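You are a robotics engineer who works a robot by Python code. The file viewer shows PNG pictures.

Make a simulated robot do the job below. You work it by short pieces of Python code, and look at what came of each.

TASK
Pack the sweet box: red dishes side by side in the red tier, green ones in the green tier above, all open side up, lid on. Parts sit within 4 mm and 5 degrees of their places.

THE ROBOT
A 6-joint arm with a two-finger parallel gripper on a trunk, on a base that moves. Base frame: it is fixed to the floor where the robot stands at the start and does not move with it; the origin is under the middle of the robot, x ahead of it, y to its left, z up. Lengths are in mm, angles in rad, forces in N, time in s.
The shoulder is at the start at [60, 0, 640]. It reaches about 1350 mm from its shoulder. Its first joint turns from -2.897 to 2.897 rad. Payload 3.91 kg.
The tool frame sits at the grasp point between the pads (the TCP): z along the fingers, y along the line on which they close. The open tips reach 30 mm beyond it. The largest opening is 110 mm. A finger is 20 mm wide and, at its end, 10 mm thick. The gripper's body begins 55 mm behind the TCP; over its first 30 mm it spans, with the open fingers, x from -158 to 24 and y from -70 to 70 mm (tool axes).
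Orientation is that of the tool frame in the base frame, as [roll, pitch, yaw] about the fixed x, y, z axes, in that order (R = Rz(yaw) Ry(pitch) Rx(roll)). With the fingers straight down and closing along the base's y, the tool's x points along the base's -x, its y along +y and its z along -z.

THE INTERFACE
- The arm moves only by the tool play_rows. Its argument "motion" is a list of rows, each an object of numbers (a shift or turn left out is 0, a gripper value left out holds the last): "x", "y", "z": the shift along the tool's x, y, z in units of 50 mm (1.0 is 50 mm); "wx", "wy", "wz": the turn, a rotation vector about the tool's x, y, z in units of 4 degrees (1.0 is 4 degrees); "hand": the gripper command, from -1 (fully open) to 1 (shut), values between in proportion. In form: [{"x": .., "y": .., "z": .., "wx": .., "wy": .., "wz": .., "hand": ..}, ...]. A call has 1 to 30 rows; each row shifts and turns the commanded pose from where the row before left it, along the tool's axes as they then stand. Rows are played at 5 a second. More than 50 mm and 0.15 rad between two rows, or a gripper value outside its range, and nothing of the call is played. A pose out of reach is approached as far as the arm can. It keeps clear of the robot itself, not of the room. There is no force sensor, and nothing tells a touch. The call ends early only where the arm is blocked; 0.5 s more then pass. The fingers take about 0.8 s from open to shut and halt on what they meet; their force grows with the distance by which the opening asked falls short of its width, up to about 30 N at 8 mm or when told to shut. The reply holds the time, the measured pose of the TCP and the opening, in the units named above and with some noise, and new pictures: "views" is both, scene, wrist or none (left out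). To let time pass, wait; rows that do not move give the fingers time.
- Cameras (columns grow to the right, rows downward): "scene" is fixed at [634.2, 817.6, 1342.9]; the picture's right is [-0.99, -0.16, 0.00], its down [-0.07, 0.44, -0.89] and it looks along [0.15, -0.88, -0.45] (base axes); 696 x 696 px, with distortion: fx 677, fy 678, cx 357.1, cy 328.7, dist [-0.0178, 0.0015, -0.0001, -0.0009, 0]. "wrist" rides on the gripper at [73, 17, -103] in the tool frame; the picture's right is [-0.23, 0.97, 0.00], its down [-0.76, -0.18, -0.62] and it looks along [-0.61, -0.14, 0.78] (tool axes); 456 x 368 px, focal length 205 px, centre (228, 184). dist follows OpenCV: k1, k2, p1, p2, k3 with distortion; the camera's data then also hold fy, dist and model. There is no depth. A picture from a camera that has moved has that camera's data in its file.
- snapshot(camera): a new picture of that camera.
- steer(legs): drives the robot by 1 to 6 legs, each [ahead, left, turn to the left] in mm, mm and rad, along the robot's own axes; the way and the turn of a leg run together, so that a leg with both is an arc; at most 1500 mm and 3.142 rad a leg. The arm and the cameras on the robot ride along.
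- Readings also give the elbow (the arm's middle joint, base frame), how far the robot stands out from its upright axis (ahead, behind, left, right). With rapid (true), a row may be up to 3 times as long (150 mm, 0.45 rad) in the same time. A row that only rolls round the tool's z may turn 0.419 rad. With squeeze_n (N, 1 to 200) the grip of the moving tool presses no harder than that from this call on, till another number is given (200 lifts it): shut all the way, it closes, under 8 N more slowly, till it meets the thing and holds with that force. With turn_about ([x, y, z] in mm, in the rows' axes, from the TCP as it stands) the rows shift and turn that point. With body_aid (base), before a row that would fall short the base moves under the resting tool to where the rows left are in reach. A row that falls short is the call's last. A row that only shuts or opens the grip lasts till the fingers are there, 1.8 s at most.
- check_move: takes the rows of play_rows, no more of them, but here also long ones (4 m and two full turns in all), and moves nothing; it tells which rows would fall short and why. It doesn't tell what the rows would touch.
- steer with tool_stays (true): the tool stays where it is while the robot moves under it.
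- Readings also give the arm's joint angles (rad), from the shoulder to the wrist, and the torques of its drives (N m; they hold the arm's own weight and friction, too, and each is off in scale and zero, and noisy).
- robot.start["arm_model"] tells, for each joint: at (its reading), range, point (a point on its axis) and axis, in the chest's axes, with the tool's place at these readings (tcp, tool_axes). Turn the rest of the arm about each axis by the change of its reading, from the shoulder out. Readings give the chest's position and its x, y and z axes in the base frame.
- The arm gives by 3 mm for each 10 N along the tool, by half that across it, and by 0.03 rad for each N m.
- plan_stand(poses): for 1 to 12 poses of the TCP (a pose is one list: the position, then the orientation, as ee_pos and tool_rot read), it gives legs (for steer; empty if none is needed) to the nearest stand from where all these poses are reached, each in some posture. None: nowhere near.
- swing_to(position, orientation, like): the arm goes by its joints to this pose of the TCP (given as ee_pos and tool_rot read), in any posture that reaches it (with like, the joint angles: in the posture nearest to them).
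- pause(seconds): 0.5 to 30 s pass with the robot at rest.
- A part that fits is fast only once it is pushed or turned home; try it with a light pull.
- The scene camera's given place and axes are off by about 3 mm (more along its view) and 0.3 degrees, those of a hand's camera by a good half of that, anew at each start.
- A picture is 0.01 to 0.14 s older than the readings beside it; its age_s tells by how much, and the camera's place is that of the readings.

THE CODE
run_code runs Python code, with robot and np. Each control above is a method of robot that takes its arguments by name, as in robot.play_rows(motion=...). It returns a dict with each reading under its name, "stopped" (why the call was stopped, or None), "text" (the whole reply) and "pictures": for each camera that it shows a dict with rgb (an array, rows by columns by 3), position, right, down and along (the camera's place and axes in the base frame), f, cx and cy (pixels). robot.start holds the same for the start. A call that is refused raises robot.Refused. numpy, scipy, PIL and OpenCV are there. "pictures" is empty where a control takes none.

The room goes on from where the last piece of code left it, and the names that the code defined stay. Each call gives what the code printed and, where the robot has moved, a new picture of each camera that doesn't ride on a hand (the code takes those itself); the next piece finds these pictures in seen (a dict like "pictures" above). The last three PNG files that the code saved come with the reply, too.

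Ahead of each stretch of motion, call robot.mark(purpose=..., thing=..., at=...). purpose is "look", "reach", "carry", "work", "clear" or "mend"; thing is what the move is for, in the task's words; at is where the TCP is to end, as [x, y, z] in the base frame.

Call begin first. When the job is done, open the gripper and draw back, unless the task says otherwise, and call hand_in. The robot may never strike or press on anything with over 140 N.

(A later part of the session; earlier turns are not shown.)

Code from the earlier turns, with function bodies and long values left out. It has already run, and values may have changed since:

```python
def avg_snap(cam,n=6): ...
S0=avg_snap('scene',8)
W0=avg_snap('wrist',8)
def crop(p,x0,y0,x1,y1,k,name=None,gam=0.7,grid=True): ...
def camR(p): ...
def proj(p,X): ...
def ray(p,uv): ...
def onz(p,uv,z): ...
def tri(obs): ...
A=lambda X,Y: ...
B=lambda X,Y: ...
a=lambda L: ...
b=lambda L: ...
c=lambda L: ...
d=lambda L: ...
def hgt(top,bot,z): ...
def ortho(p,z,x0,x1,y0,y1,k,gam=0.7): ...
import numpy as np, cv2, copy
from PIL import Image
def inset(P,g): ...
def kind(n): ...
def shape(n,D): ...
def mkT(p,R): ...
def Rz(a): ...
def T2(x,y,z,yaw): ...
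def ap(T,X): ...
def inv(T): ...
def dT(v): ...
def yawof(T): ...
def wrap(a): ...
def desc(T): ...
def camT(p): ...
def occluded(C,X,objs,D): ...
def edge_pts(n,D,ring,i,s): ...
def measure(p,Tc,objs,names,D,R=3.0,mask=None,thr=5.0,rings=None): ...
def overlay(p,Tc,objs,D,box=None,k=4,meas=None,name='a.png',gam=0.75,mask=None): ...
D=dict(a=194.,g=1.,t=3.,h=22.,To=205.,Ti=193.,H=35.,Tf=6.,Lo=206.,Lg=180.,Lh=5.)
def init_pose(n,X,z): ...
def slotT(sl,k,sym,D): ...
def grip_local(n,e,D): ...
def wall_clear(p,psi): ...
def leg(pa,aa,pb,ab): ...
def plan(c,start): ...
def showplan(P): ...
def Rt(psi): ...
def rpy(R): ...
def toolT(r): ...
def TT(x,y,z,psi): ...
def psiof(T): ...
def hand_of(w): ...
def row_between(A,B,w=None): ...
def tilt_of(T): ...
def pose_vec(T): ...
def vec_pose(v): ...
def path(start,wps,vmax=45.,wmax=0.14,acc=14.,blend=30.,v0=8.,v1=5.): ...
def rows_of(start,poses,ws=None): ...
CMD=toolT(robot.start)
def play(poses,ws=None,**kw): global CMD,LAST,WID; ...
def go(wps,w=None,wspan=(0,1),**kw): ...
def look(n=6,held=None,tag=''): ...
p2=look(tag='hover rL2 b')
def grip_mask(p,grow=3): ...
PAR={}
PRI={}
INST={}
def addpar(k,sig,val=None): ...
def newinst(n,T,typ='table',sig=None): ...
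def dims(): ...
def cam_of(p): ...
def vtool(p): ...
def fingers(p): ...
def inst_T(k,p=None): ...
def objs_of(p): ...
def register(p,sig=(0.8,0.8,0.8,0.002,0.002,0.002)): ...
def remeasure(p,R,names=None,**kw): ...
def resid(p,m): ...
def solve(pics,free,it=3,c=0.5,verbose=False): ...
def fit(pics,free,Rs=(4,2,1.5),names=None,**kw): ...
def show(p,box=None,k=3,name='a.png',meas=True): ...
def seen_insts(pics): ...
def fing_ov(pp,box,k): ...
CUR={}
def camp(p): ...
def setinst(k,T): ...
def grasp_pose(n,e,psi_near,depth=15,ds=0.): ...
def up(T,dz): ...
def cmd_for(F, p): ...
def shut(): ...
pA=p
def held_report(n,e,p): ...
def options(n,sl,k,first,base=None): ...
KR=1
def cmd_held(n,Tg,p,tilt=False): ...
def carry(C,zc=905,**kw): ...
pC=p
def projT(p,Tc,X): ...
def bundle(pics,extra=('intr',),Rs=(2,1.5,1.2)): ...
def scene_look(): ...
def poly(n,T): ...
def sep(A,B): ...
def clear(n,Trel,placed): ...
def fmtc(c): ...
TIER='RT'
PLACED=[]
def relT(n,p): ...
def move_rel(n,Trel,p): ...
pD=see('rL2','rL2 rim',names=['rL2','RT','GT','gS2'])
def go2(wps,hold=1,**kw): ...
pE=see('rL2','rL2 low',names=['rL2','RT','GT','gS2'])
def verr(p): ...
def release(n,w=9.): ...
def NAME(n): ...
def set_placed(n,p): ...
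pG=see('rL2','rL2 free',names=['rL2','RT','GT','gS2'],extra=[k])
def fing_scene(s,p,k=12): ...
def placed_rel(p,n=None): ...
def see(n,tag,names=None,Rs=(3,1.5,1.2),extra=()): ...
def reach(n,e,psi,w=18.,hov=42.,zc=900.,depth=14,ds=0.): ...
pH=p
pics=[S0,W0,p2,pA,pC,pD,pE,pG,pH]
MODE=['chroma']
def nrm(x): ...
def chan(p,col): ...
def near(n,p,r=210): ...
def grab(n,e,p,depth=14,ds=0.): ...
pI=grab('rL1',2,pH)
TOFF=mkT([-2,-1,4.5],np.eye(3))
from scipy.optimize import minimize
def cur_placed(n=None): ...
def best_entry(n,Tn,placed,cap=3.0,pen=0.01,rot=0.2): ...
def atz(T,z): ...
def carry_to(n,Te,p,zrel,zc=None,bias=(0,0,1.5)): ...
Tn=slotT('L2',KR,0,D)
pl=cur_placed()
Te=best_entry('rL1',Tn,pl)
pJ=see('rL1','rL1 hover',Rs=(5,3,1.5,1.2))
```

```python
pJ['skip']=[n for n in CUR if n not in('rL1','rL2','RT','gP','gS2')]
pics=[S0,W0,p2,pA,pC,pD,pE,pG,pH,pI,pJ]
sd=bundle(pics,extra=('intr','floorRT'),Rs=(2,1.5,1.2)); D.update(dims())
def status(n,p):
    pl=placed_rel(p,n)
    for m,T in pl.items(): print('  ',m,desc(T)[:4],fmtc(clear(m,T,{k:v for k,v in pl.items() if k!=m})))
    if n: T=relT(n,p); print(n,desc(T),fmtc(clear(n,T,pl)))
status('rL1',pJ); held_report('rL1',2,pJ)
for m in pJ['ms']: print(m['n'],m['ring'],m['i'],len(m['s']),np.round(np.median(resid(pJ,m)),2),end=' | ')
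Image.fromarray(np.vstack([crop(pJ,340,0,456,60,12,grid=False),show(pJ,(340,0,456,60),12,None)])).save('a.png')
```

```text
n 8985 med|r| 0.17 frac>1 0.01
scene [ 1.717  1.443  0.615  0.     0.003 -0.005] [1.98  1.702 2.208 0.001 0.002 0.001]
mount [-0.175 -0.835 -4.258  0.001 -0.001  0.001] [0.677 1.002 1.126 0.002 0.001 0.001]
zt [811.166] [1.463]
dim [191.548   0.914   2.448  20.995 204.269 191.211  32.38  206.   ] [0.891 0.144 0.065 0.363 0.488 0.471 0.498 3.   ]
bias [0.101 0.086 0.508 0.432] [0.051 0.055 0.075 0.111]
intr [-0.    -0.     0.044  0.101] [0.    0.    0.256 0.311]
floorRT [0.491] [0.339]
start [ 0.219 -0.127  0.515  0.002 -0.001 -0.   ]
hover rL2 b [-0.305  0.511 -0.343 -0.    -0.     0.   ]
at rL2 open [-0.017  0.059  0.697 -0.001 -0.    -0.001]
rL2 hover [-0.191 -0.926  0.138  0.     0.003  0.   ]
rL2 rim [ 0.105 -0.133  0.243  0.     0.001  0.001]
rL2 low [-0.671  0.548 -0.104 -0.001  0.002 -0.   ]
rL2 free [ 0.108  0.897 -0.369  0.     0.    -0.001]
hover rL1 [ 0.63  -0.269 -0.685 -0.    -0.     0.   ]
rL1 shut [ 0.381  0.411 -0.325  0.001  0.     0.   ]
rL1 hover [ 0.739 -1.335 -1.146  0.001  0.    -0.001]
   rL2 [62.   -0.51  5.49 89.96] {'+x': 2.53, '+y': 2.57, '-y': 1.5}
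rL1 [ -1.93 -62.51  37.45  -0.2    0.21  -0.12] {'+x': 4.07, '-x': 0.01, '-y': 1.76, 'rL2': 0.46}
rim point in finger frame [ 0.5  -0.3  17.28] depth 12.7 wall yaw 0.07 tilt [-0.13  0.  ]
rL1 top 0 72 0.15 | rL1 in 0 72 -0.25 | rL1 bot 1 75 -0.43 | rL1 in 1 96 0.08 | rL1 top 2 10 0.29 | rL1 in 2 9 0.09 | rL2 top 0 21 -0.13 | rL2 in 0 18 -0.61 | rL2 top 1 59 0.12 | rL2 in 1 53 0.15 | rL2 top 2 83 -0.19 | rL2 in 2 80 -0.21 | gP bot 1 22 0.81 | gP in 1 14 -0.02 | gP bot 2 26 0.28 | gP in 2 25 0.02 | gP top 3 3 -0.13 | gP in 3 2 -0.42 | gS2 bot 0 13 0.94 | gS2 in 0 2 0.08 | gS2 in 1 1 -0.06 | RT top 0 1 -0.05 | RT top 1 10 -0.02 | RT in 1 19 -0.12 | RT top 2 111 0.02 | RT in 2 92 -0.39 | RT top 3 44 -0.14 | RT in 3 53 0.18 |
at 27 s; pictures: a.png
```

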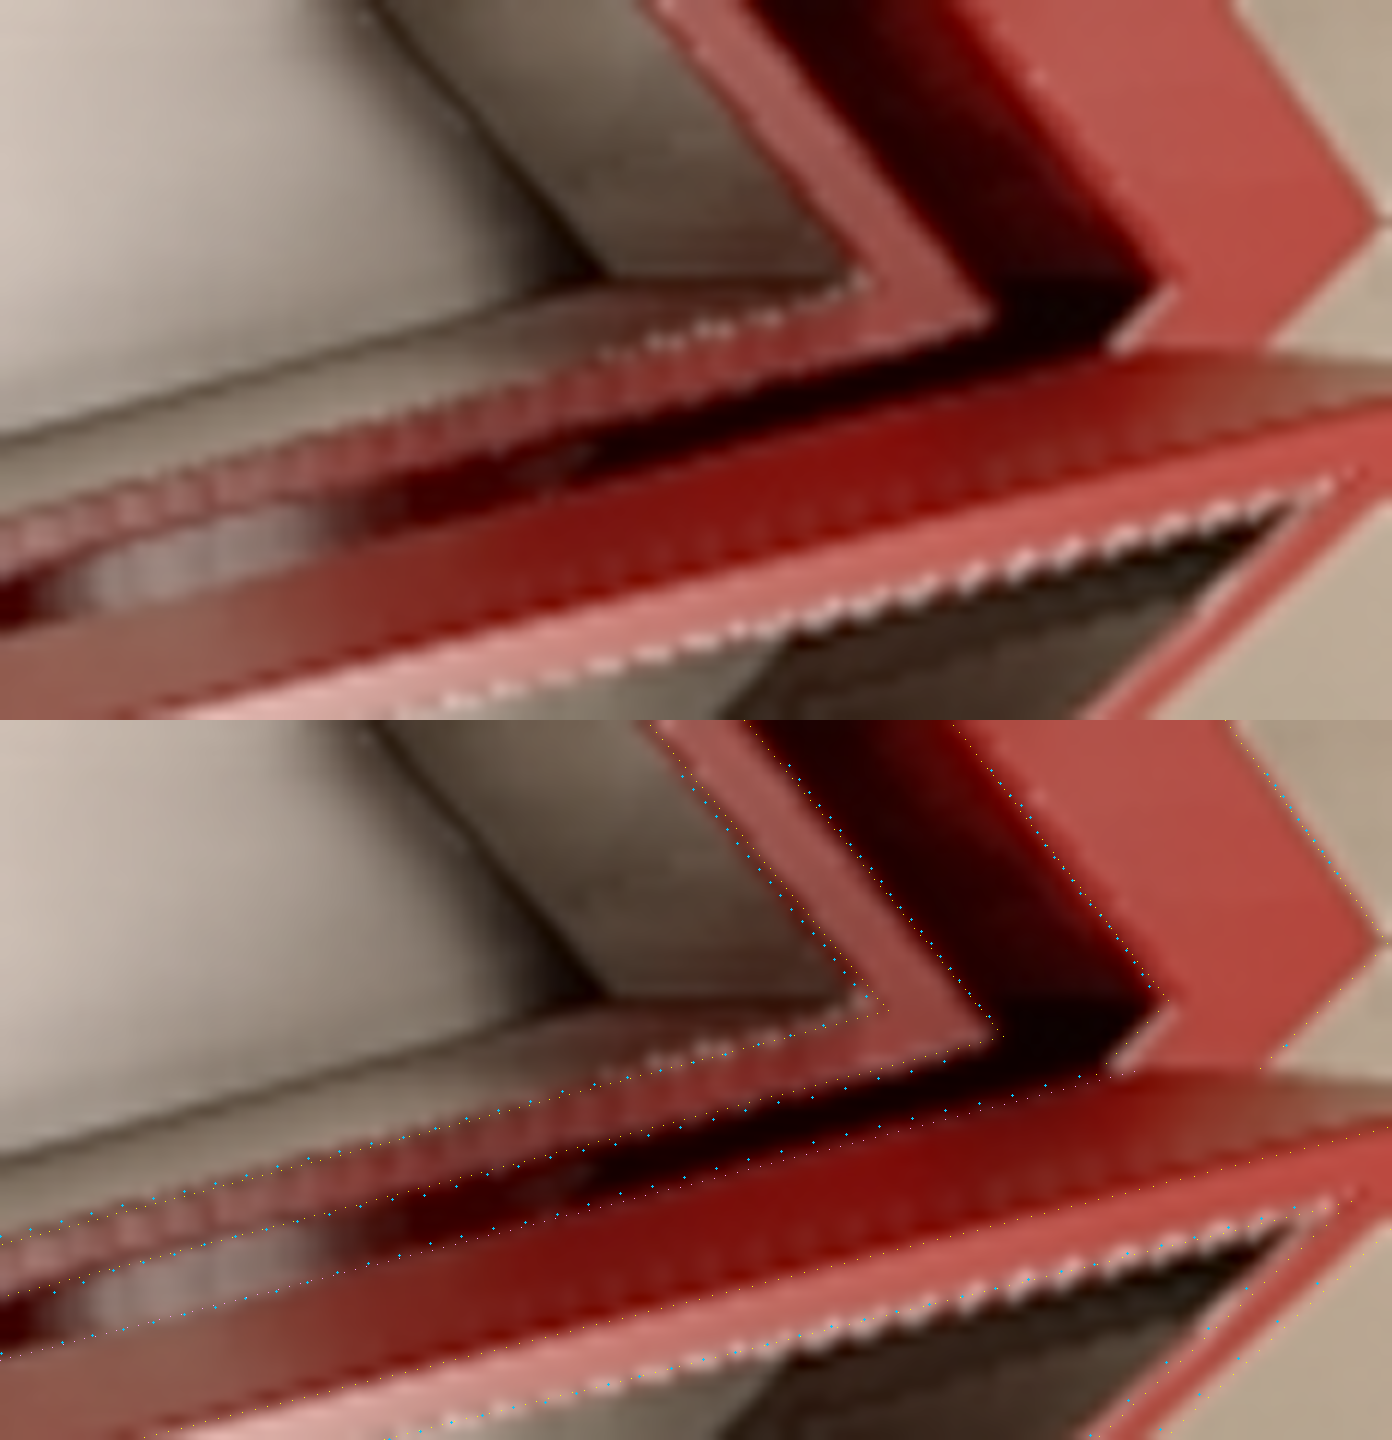

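```python
def step(n,Tg,p,tag,vmax=6,hold=1,**kw):
    go2([move_rel(n,Tg,p)],hold=hold,vmax=vmax,acc=3,v0=3,v1=1.5)
    q=see(n,tag,**kw); verr(q); return q
C1=move_rel('rL1',T2(-0.3,-62.1,35.5,0),pJ); C2=move_rel('rL1',T2(-0.3,-62.1,29.6,0),pJ)
play([C1,up(C2,2.5),C2,C2])
pK=see('rL1','rL1 rim'); verr(pK); show(pK);
```

```text
t 28.3 rows 4 pos [672.5, -167.5, 881.1] psi -143.10 err [1.28 1.74 1.86] [ 0.09  0.16 -0.16] w 2.2 tq [-0.48, -24.09, 0.76, -25.32, 0.27, -0.11, -0.04]
n 875 med|r| 0.17 frac>1 0.00
rL1 rim rel [  1.4  -62.42  29.6    0.26  -0.26  -0.42] {'+x': 0.5, '-x': 3.58, '-y': 1.75, 'rL2': -2.29} pic [-0.064 -0.816  1.364  0.001 -0.001  0.001] sd [0.154 0.149 0.158]
rL1 rim      vis [ 0.77  0.78 -0.12] [ 0.02  0.29 -0.21] camdata [0.05 0.29 0.26] [ 0.06  0.19 -0.15] read [1.28 1.74 1.86] [ 0.09  0.16 -0.16]
at 28 s; pictures: scene, a.png
```

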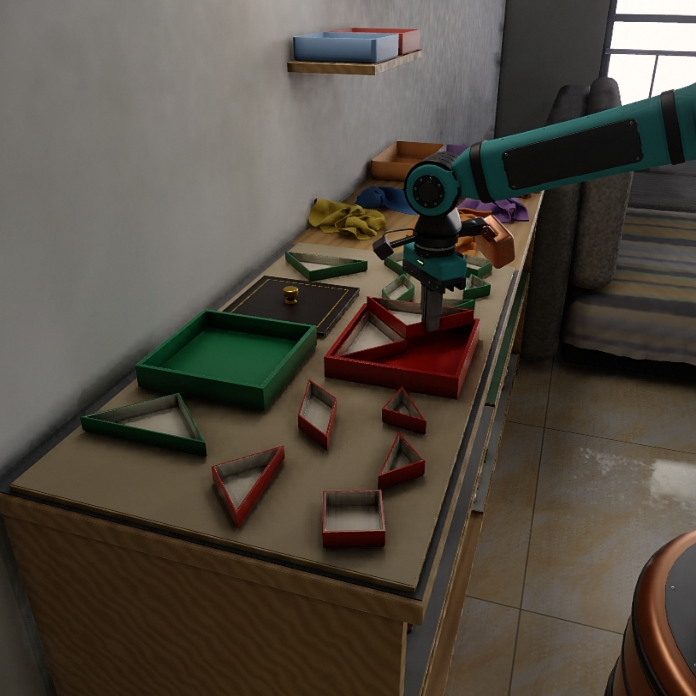

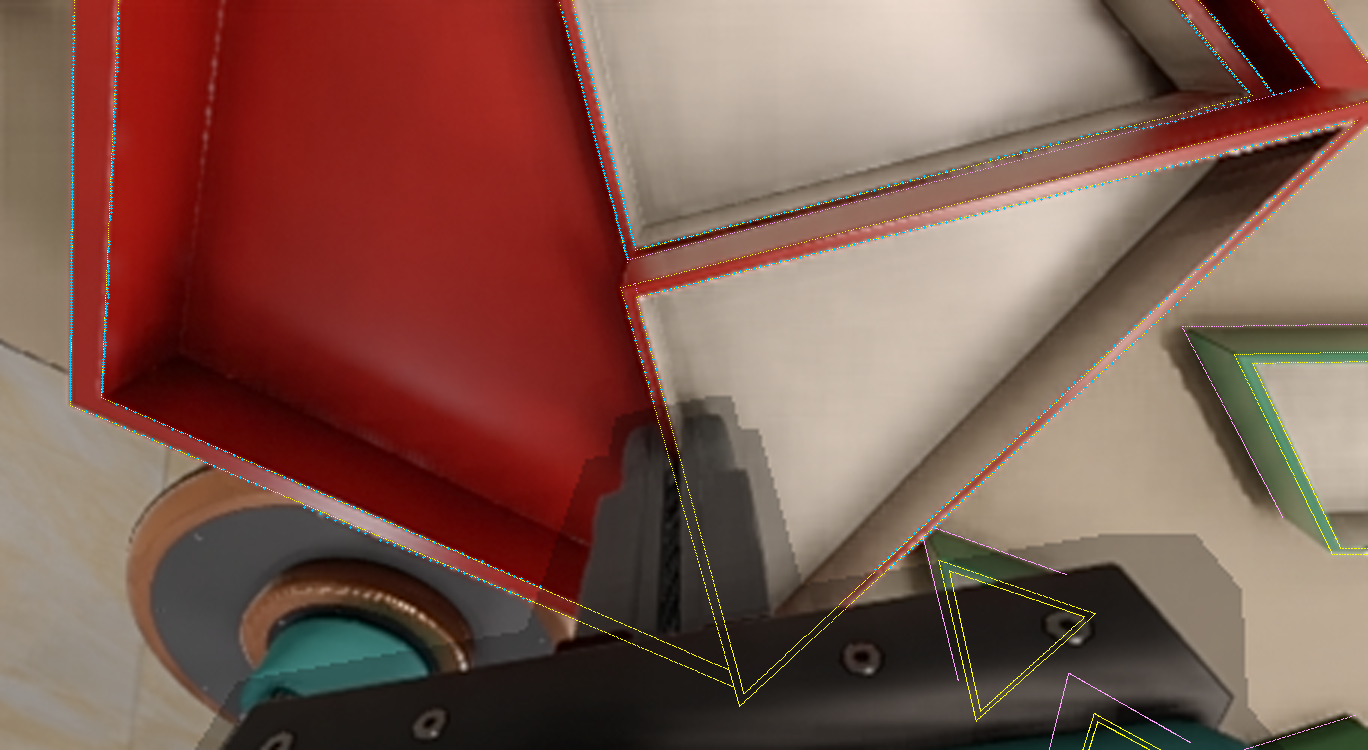

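```python
pL=step('rL1',T2(-2.1,-64.1,29.3,0),pK,'rL1 corner',vmax=3); show(pL);
```

```text
t 29.1 rows 3 pos [669.6, -168.6, 879.2] psi -143.45 err [1.94 1.67 0.26] [ 0.   -0.1  -0.21] w 2.2 tq [0.36, -23.7, 0.91, -24.08, -0.08, 0.35, -0.05]
n 1005 med|r| 0.20 frac>1 0.01
rL1 corner rel [ -1.88 -64.36  30.09  -0.02  -0.35  -0.08] {'+x': 3.93, '-x': 0.15, '-y': 0.2, 'rL2': 1.82} pic [-0.227 -1.449 -0.239  0.002 -0.001  0.   ] sd [0.109 0.14  0.142]
rL1 corner   vis [0.93 0.73 0.44] [ 0.   -0.06 -0.26] camdata [0.37 0.89 2.44] [ 0.09 -0.26 -0.19] read [1.94 1.67 0.26] [ 0.   -0.1  -0.21]
at 29 s; pictures: scene, a.png
```

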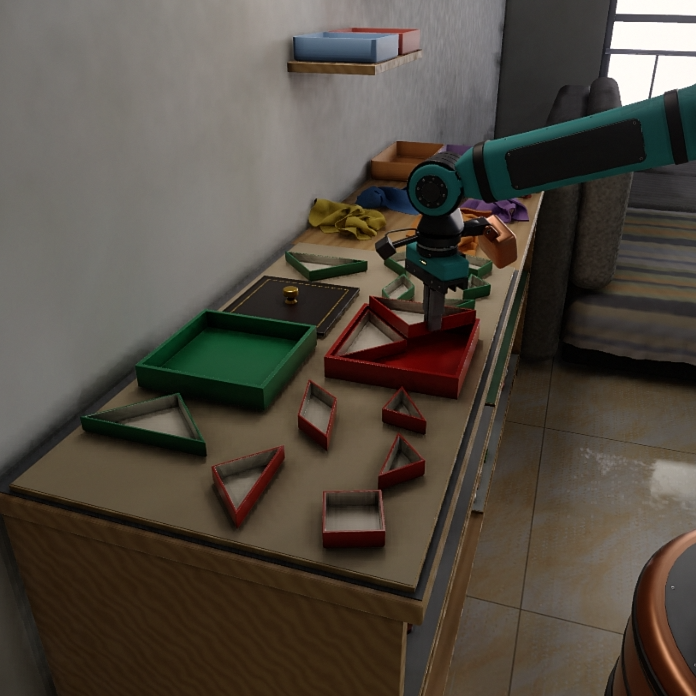

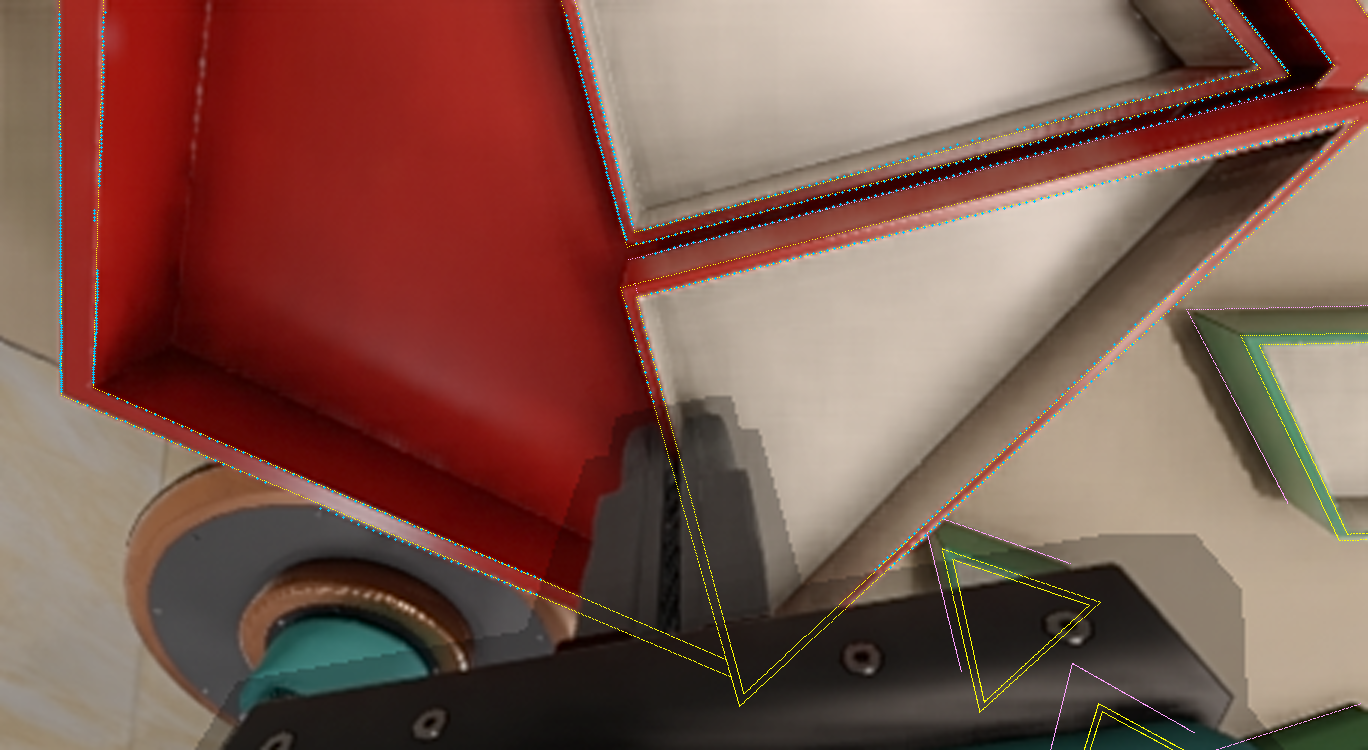

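```python
Ca=move_rel('rL1',T2(-1.7,-64.2,20,0),pL); Cb=move_rel('rL1',T2(-1.2,-64.2,10,0),pL); Cc=move_rel('rL1',T2(0.8,-64.2,5.4,0),pL)
ps=path(CMD,[Ca,Cb,Cc],blend=4,vmax=8,acc=3,v0=3,v1=1.5); play(ps+[Cc])
pM=see('rL1','rL1 down'); verr(pM); show(pM);
```

```text
t 30.5 rows 7 pos [669.3, -169.2, 859.0] psi -143.56 err [-1.02  1.31  4.75] [-0.13  0.23 -0.47] w 2.2 tq [1.38, -20.31, 0.97, -22.83, -0.45, -0.53, -0.1]
n 679 med|r| 0.27 frac>1 0.03
rL1 down rel [ -0.58 -64.23   8.16  -0.01  -0.7   -0.39] {'+x': 2.63, '-x': 1.46, '-y': 0.34, 'rL2': 0.8} pic [ 0.215 -2.09  -1.027 -0.001 -0.002  0.002] sd [0.075 0.111 0.11 ]
rL1 down     vis [-0.68  0.74  3.17] [-0.01  0.2  -0.64] camdata [-1.7   1.53  5.95] [-0.02  0.19 -0.49] read [-1.02  1.31  4.75] [-0.13  0.23 -0.47]
at 31 s; pictures: scene, a.png
```

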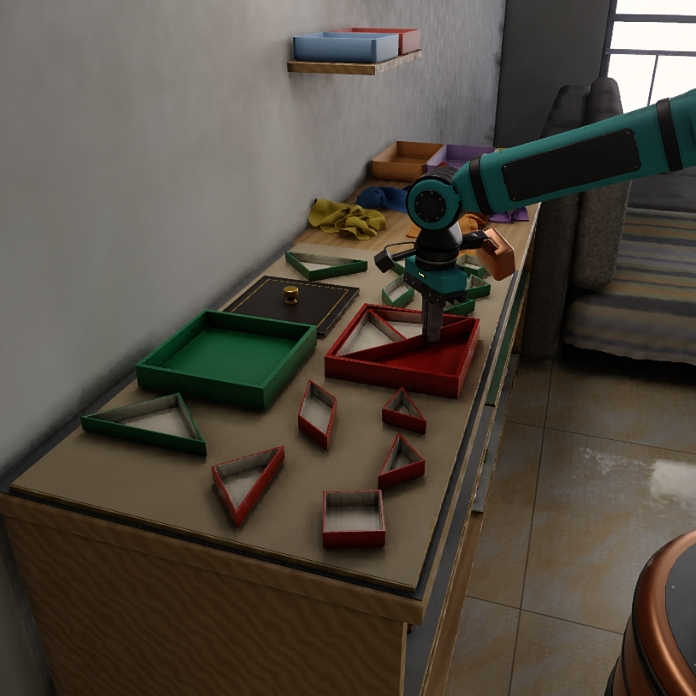

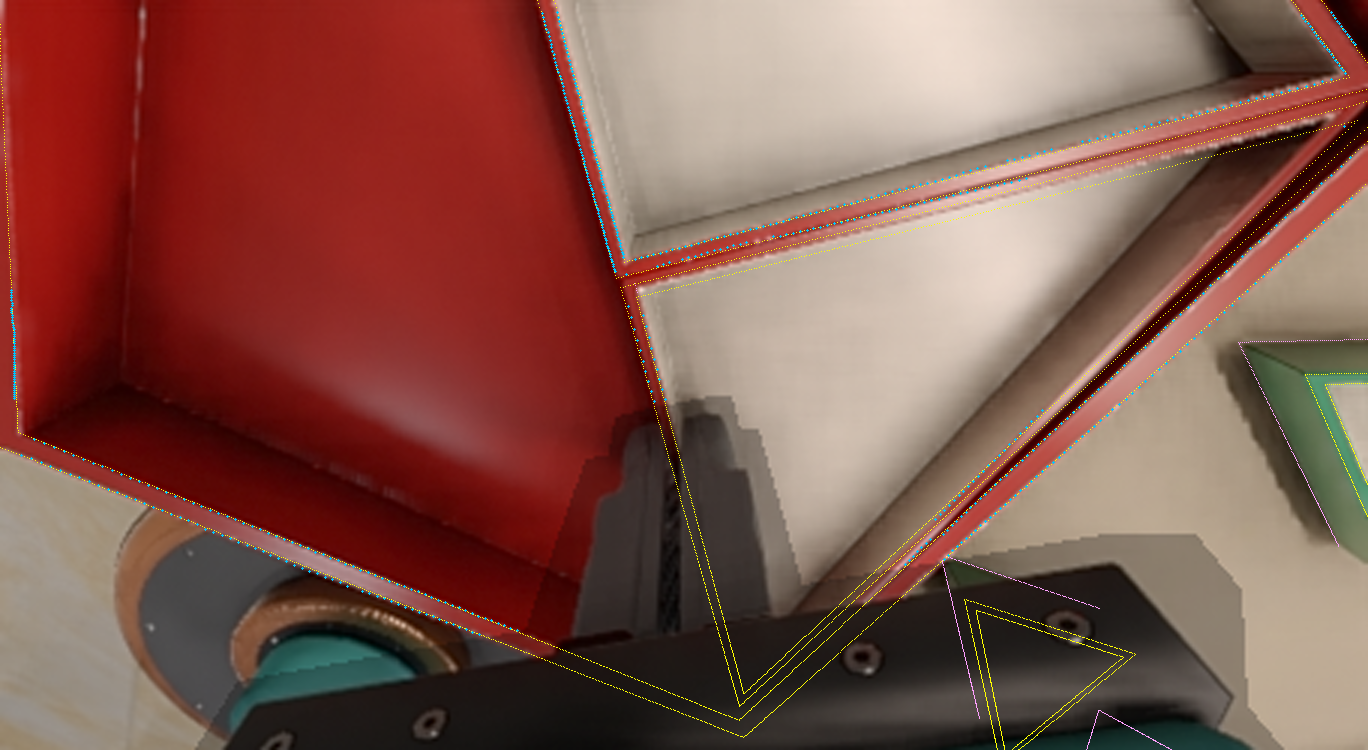

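```python
def reheld(n,p,sig=(3,0.7,2,0.01,0.08,0.01),Rs=(5,3,1.5,1.2),free=()):
    k0=p['inst'][n]; k=newinst(n,INST[k0]['T']@dT(PAR[k0]),'held',sig=[3,3,3,0.06,0.06,0.02]); p['inst'][n]=k
    sd=fit([p],[k]+list(free),Rs=Rs,names=[n] if not free else [n,TIER]+PLACED); print('held change',PAR[k],sd[k]); return k
reheld('rL1',pM); held_report('rL1',2,pM); status('rL1',pM)
T=relT('rL1',pM); o,_,h=shape('rL1',D); print(ap(T,np.c_[o,np.zeros(3)]))
show(pM); S3=scene_look(); c=crop(S3,320,290,490,400,8,'b.png',grid=False)
overlay(S3,cam_of(S0),objs_of(pM),D,(320,290,490,400),8,None,'c.png');
```

```text
n 193 med|r| 0.17 frac>1 0.00
held change [-0.402 -0.103  0.613 -0.041  0.065 -0.002] [0.379 0.903 1.135 0.037 0.01  0.007]
rim point in finger frame [ 1.82 -0.14 16.  ] depth 14.0 wall yaw 0.15 tilt [4.15 0.98]
   rL2 [62.   -0.51  5.49 89.96] {'+x': 2.53, '+y': 2.57, '-y': 1.5}
rL1 [ -0.99 -64.34   8.77  -0.18   3.02   1.95] {'+x': 3.2, '-x': 1.14, '-y': -0.03, 'rL2': 1.19}
[[-94.467 -95.029  14.748]
 [ 92.407 -95.631   4.904]
 [ -0.898  -1.818   6.628]]
at 31 s; pictures: a.png, b.png, c.png
```

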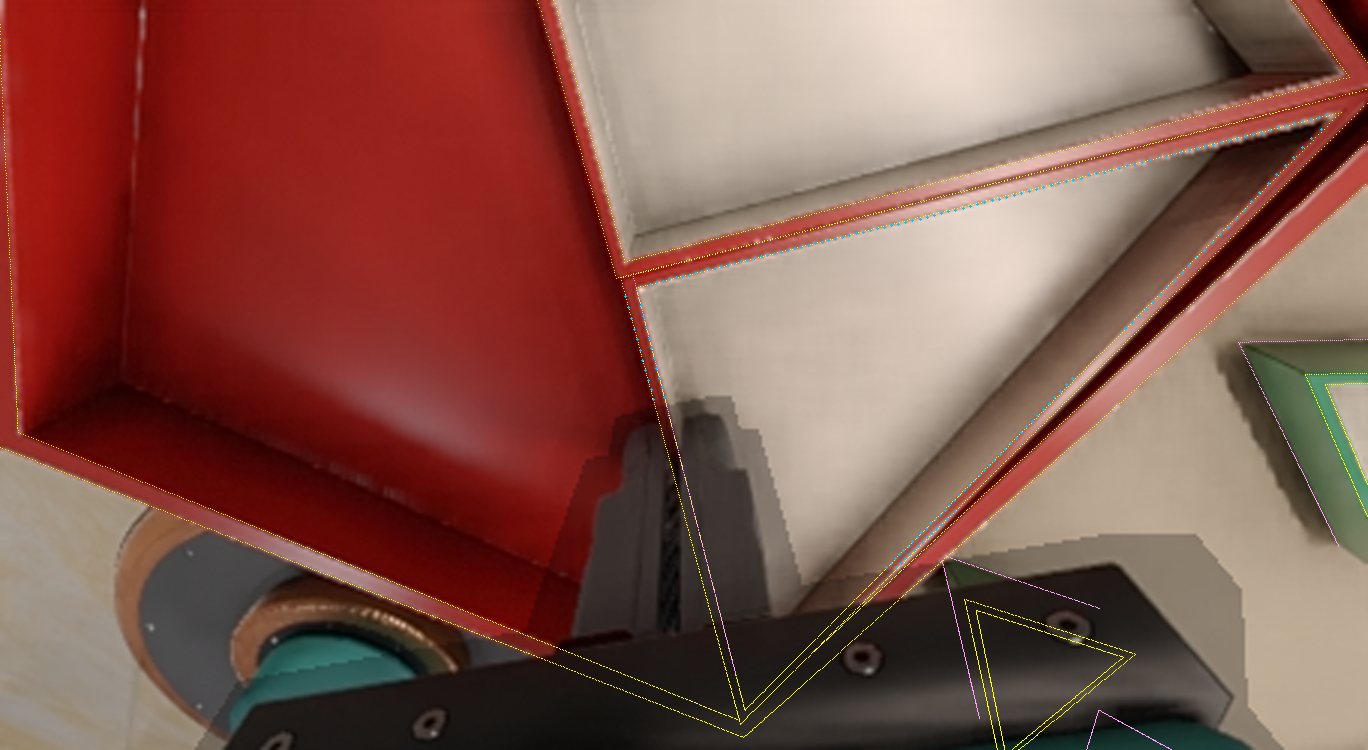

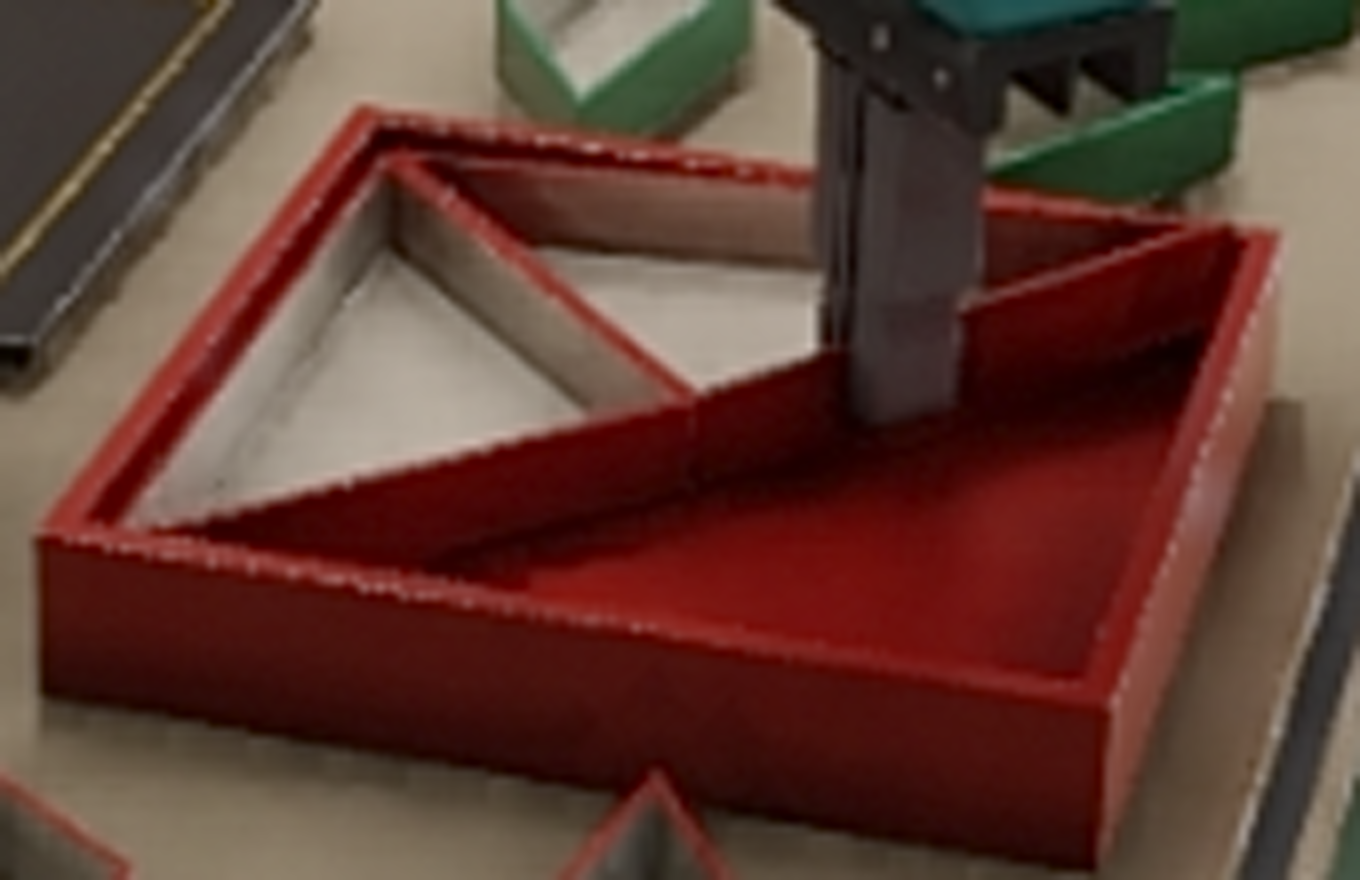

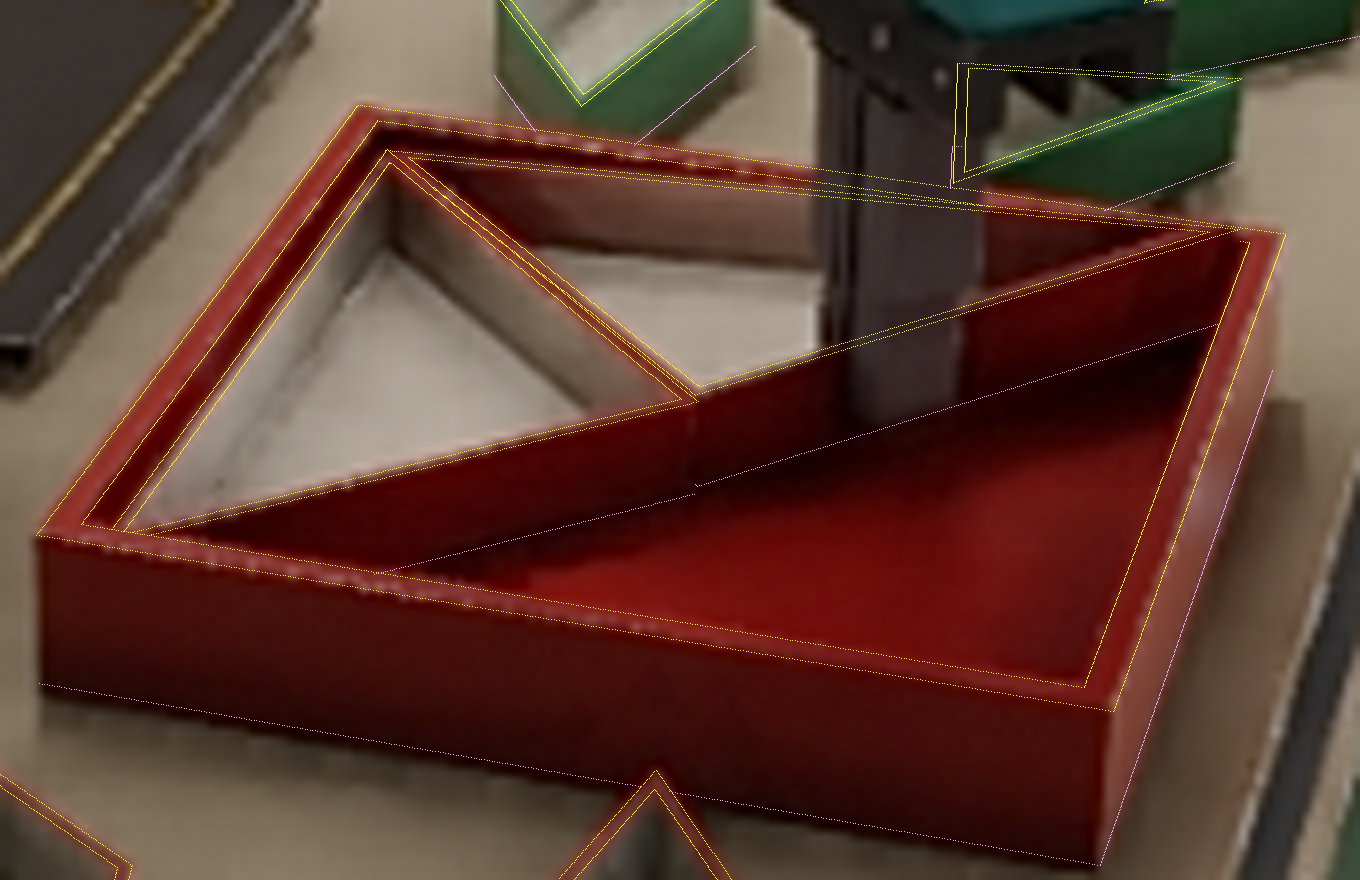

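```python
release('rL1'); k=set_placed('rL1',pM)
pN=see('rL1','rL1 free',extra=[k],Rs=(5,3,1.5,1.2)); verr(pN); show(pN)
S4=scene_look(); overlay(S4,cam_of(S0),objs_of(pN),D,(320,290,490,400),8,None,'c.png');
```

```text
t 31.2 rows 1 pos [670.4, -169.3, 857.0] psi -143.62 err [0.08 1.21 2.75] [-0.19  0.2   0.08] w 8.4 tq [-0.42, -23.7, 1.02, -24.85, 0.16, 0.07, -0.03]
n 793 med|r| 0.26 frac>1 0.01
rL1 free rel [ -1.27 -64.52   5.49  -0.25   0.     0.  ] {'+x': 3.44, '-x': 0.64, '-y': -0.33, 'rL2': 1.37} pic [-0.174 -1.964 -0.856  0.001 -0.003  0.002] sd [0.07  0.112 0.121]
rL1 free     vis [-0.39 -0.21  0.79] [-0.1   0.18 -0.1 ] camdata [-1.    0.46  3.4 ] [-0.12  0.08  0.09] read [0.08 1.21 2.75] [-0.19  0.2   0.08]
at 31 s; pictures: scene, a.png, c.png
```

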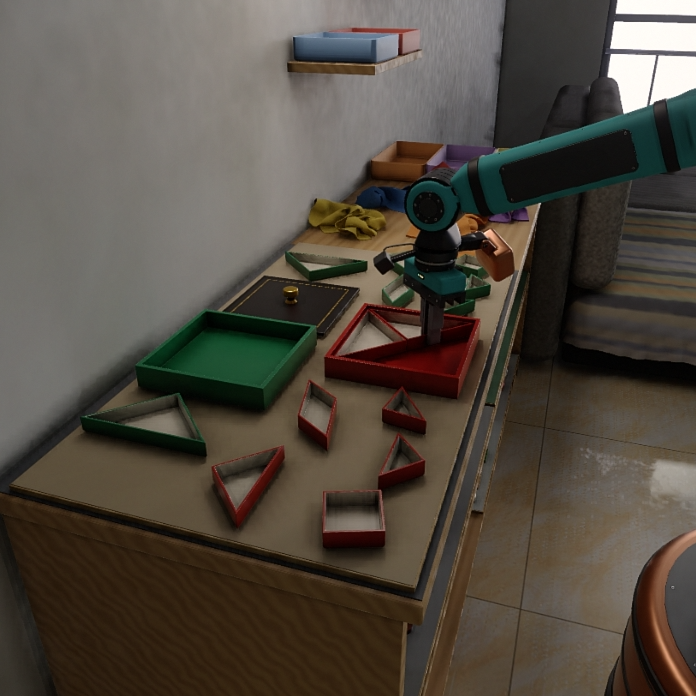

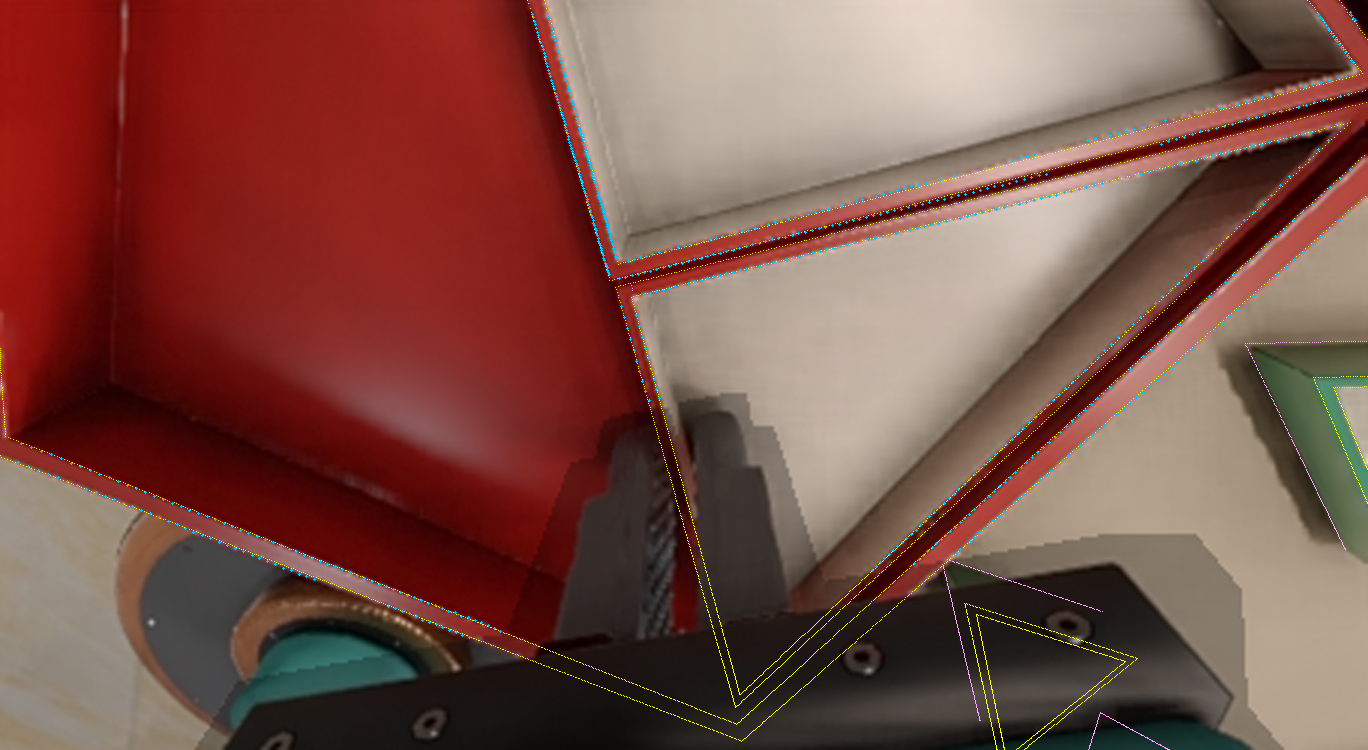

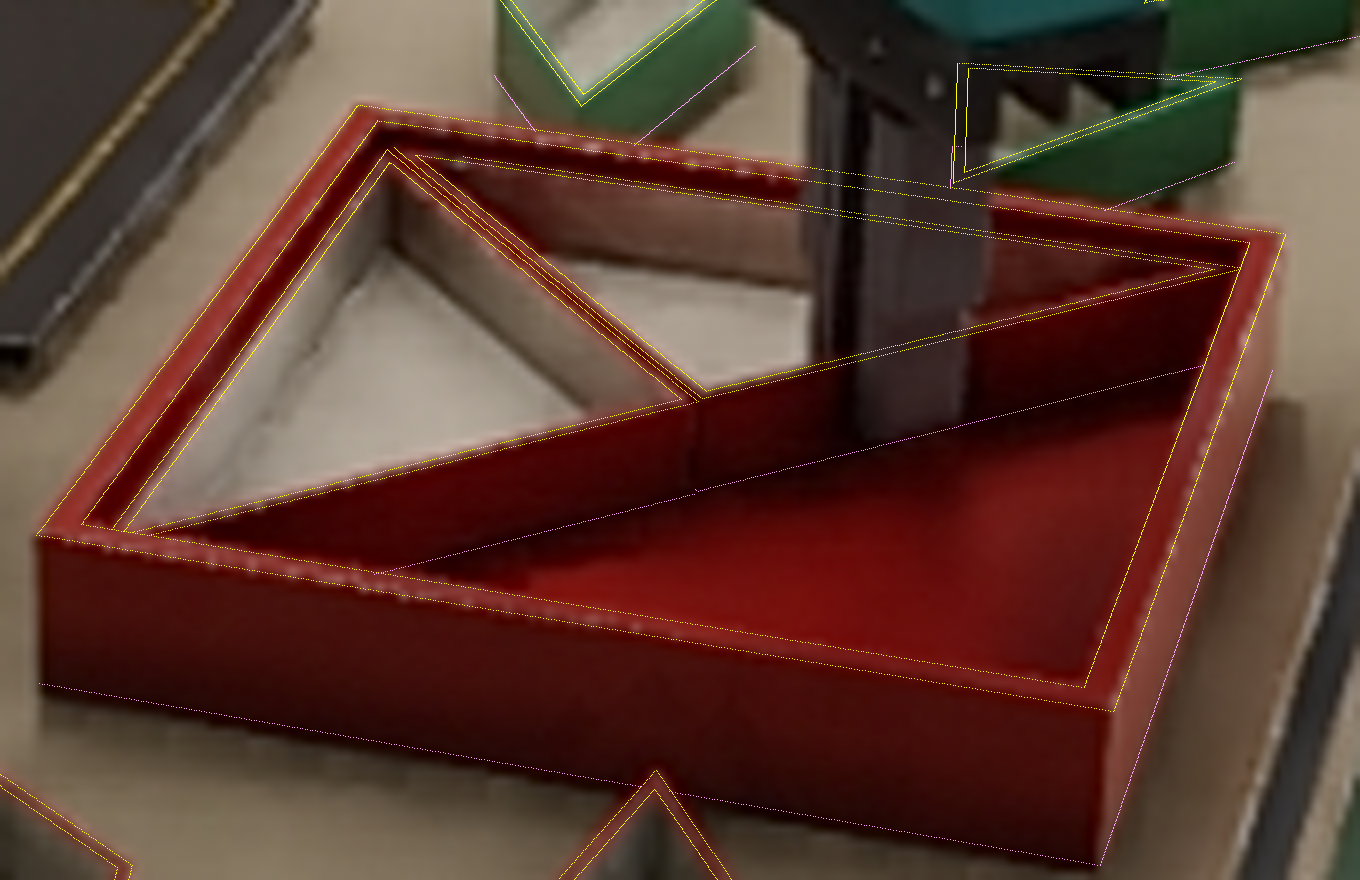

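```python
def hover_fit(n,Rs=(7,5,3,1.5)):
    p=register(look(tag='hover '+n),sig=(1.0,1.0,1.0,.003,.003,.003)); nb=near(n,p); p['skip']=[m for m in CUR if m not in nb]
    T0=inst_T(CUR[n]); loose=[m for m in nb if m not in PLACED and kind(m) not in 'TD']
    fit([p],[CUR[m] for m in loose],Rs=Rs,names=loose)
    fit([p],[p['key']]+[CUR[m] for m in loose],Rs=(1.5,1.2),names=loose)
    print(n,'moved by',desc(inst_T(CUR[n]))[:4]-desc(T0)[:4],'pic',PAR[p['key']]); return p
pN['skip']=[n for n in CUR if n not in('rL1','rL2','RT','gP')]
reach('rM',1,-99)
pO=hover_fit('rM'); verr(pO); show(pO);
```

```text
t 35.2 rows 14 pos [841.6, 220.3, 891.1] psi -98.41 err [0.65 0.89 0.94] [ 0.1  -0.18 -0.01] w 17.1 tq [0.07, -35.26, 0.91, -25.92, 0.22, 0.07, -0.04]
n 510 med|r| 0.18 frac>1 0.03
n 498 med|r| 0.17 frac>1 0.02
rM moved by [-0.53 -0.55  0.   -0.12] pic [ 0.008 -0.01   0.072 -0.001 -0.001 -0.   ]
hover rM     vis [-0.21  1.6   0.46] [ 0.1  -0.25 -0.08] camdata [0.14 0.15 2.16] [ 0.19 -0.29 -0.04] read [0.65 0.89 0.94] [ 0.1  -0.18 -0.01]
at 35 s; pictures: scene, a.png
```

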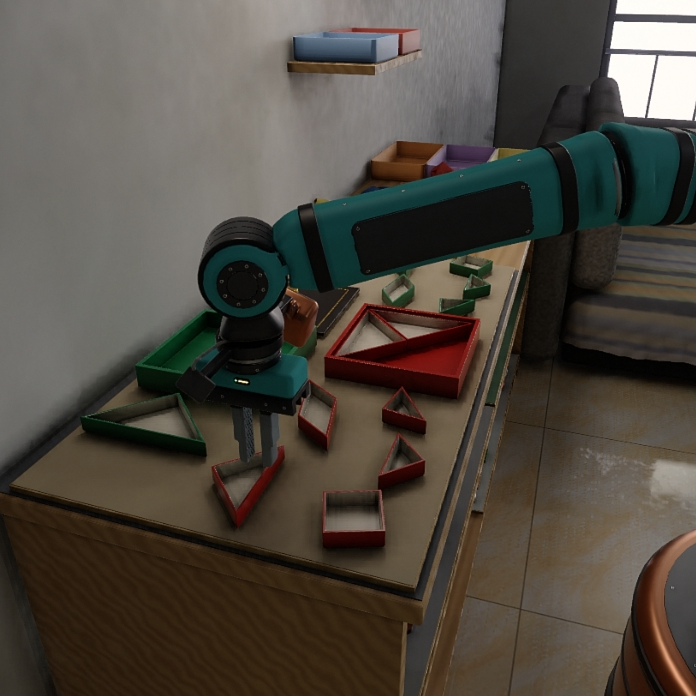

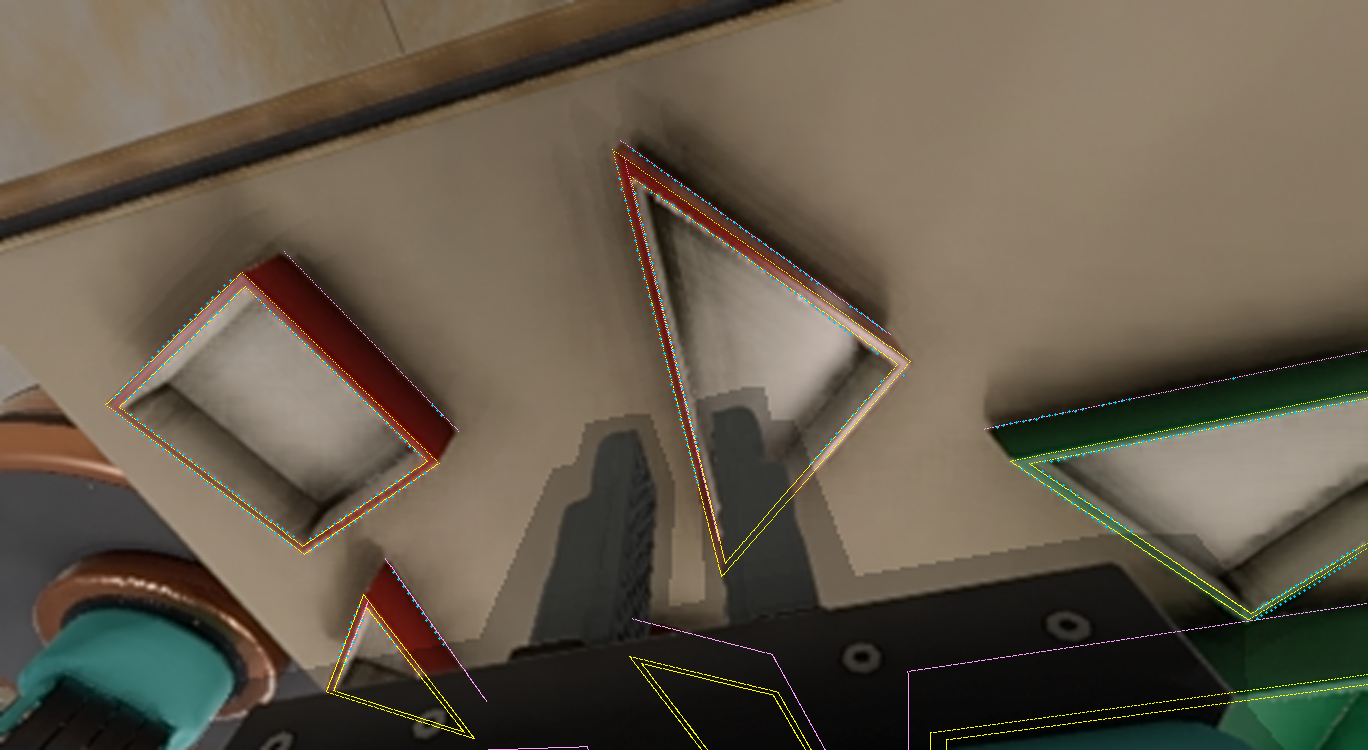

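```python
pP=grab('rM',1,pO,depth=15)
Tn=slotT('M',KR,0,D); Te=Tn.copy(); Te[:2,3]+=[3,-3]; print(desc(Tn),fmtc(clear('rM',Te,cur_placed())))
carry_to('rM',Te,pP,D['H']+7,zc=905,bias=(0,0.5,0.5))
pQ=see('rM','rM hover',Rs=(5,3,1.5,1.2)); verr(pQ)
Image.fromarray(np.vstack([show(pP,name=None),show(pQ,name=None)])).save('a.png')
```

```text
shift [ -0.3  -2.1 -43.5] -0.2
t 37.1 rows 7 pos [840.8, 218.3, 846.4] psi -98.87 err [ 0.17  0.99 -0.3 ] [-0.14 -0.11  0.05] w 1.9 tq [-0.75, -34.91, 1.2, -24.95, 0.24, -0.17, -0.05]
n 253 med|r| 0.16 frac>1 0.00
n 190 med|r| 0.16 frac>1 0.01
rim point in finger frame [ 0.53 -0.23 13.86] depth 16.1 wall yaw -0.02 tilt [-0.2   0.08]
rM shut      vis [-0.4   1.66  0.15] [-0.07 -0.29 -0.08] camdata [0.49 0.69 0.21] [-0.   -0.33  0.06] read [ 0.17  0.99 -0.3 ] [-0.14 -0.11  0.05]
[-63.85  63.85   5.    90.     0.     0.  ] {'-x': 3.75, '+y': 3.75}
t 42.7 rows 23 pos [669.0, -86.9, 887.0] psi 36.24 err [1.74 0.5  2.07] [-0.24 -0.03 -0.02] w 1.9 tq [-0.31, -22.74, 0.95, -25.21, 0.5, -0.24, -0.03]
n 1075 med|r| 0.19 frac>1 0.01
rM hover rel [-61.7   59.58  40.14  89.69   0.12   0.22] {'-x': 2.57, '+y': 4.85} pic [-2.236  0.21  -0.427  0.002  0.    -0.002] sd [0.16  0.169 0.209]
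rM hover     vis [-1.09 -0.69  1.26] [-0.31 -0.02  0.04] camdata [1.94 0.39 3.45] [-0.13 -0.05 -0.02] read [1.74 0.5  2.07] [-0.24 -0.03 -0.02]
at 43 s; pictures: scene, a.png
```

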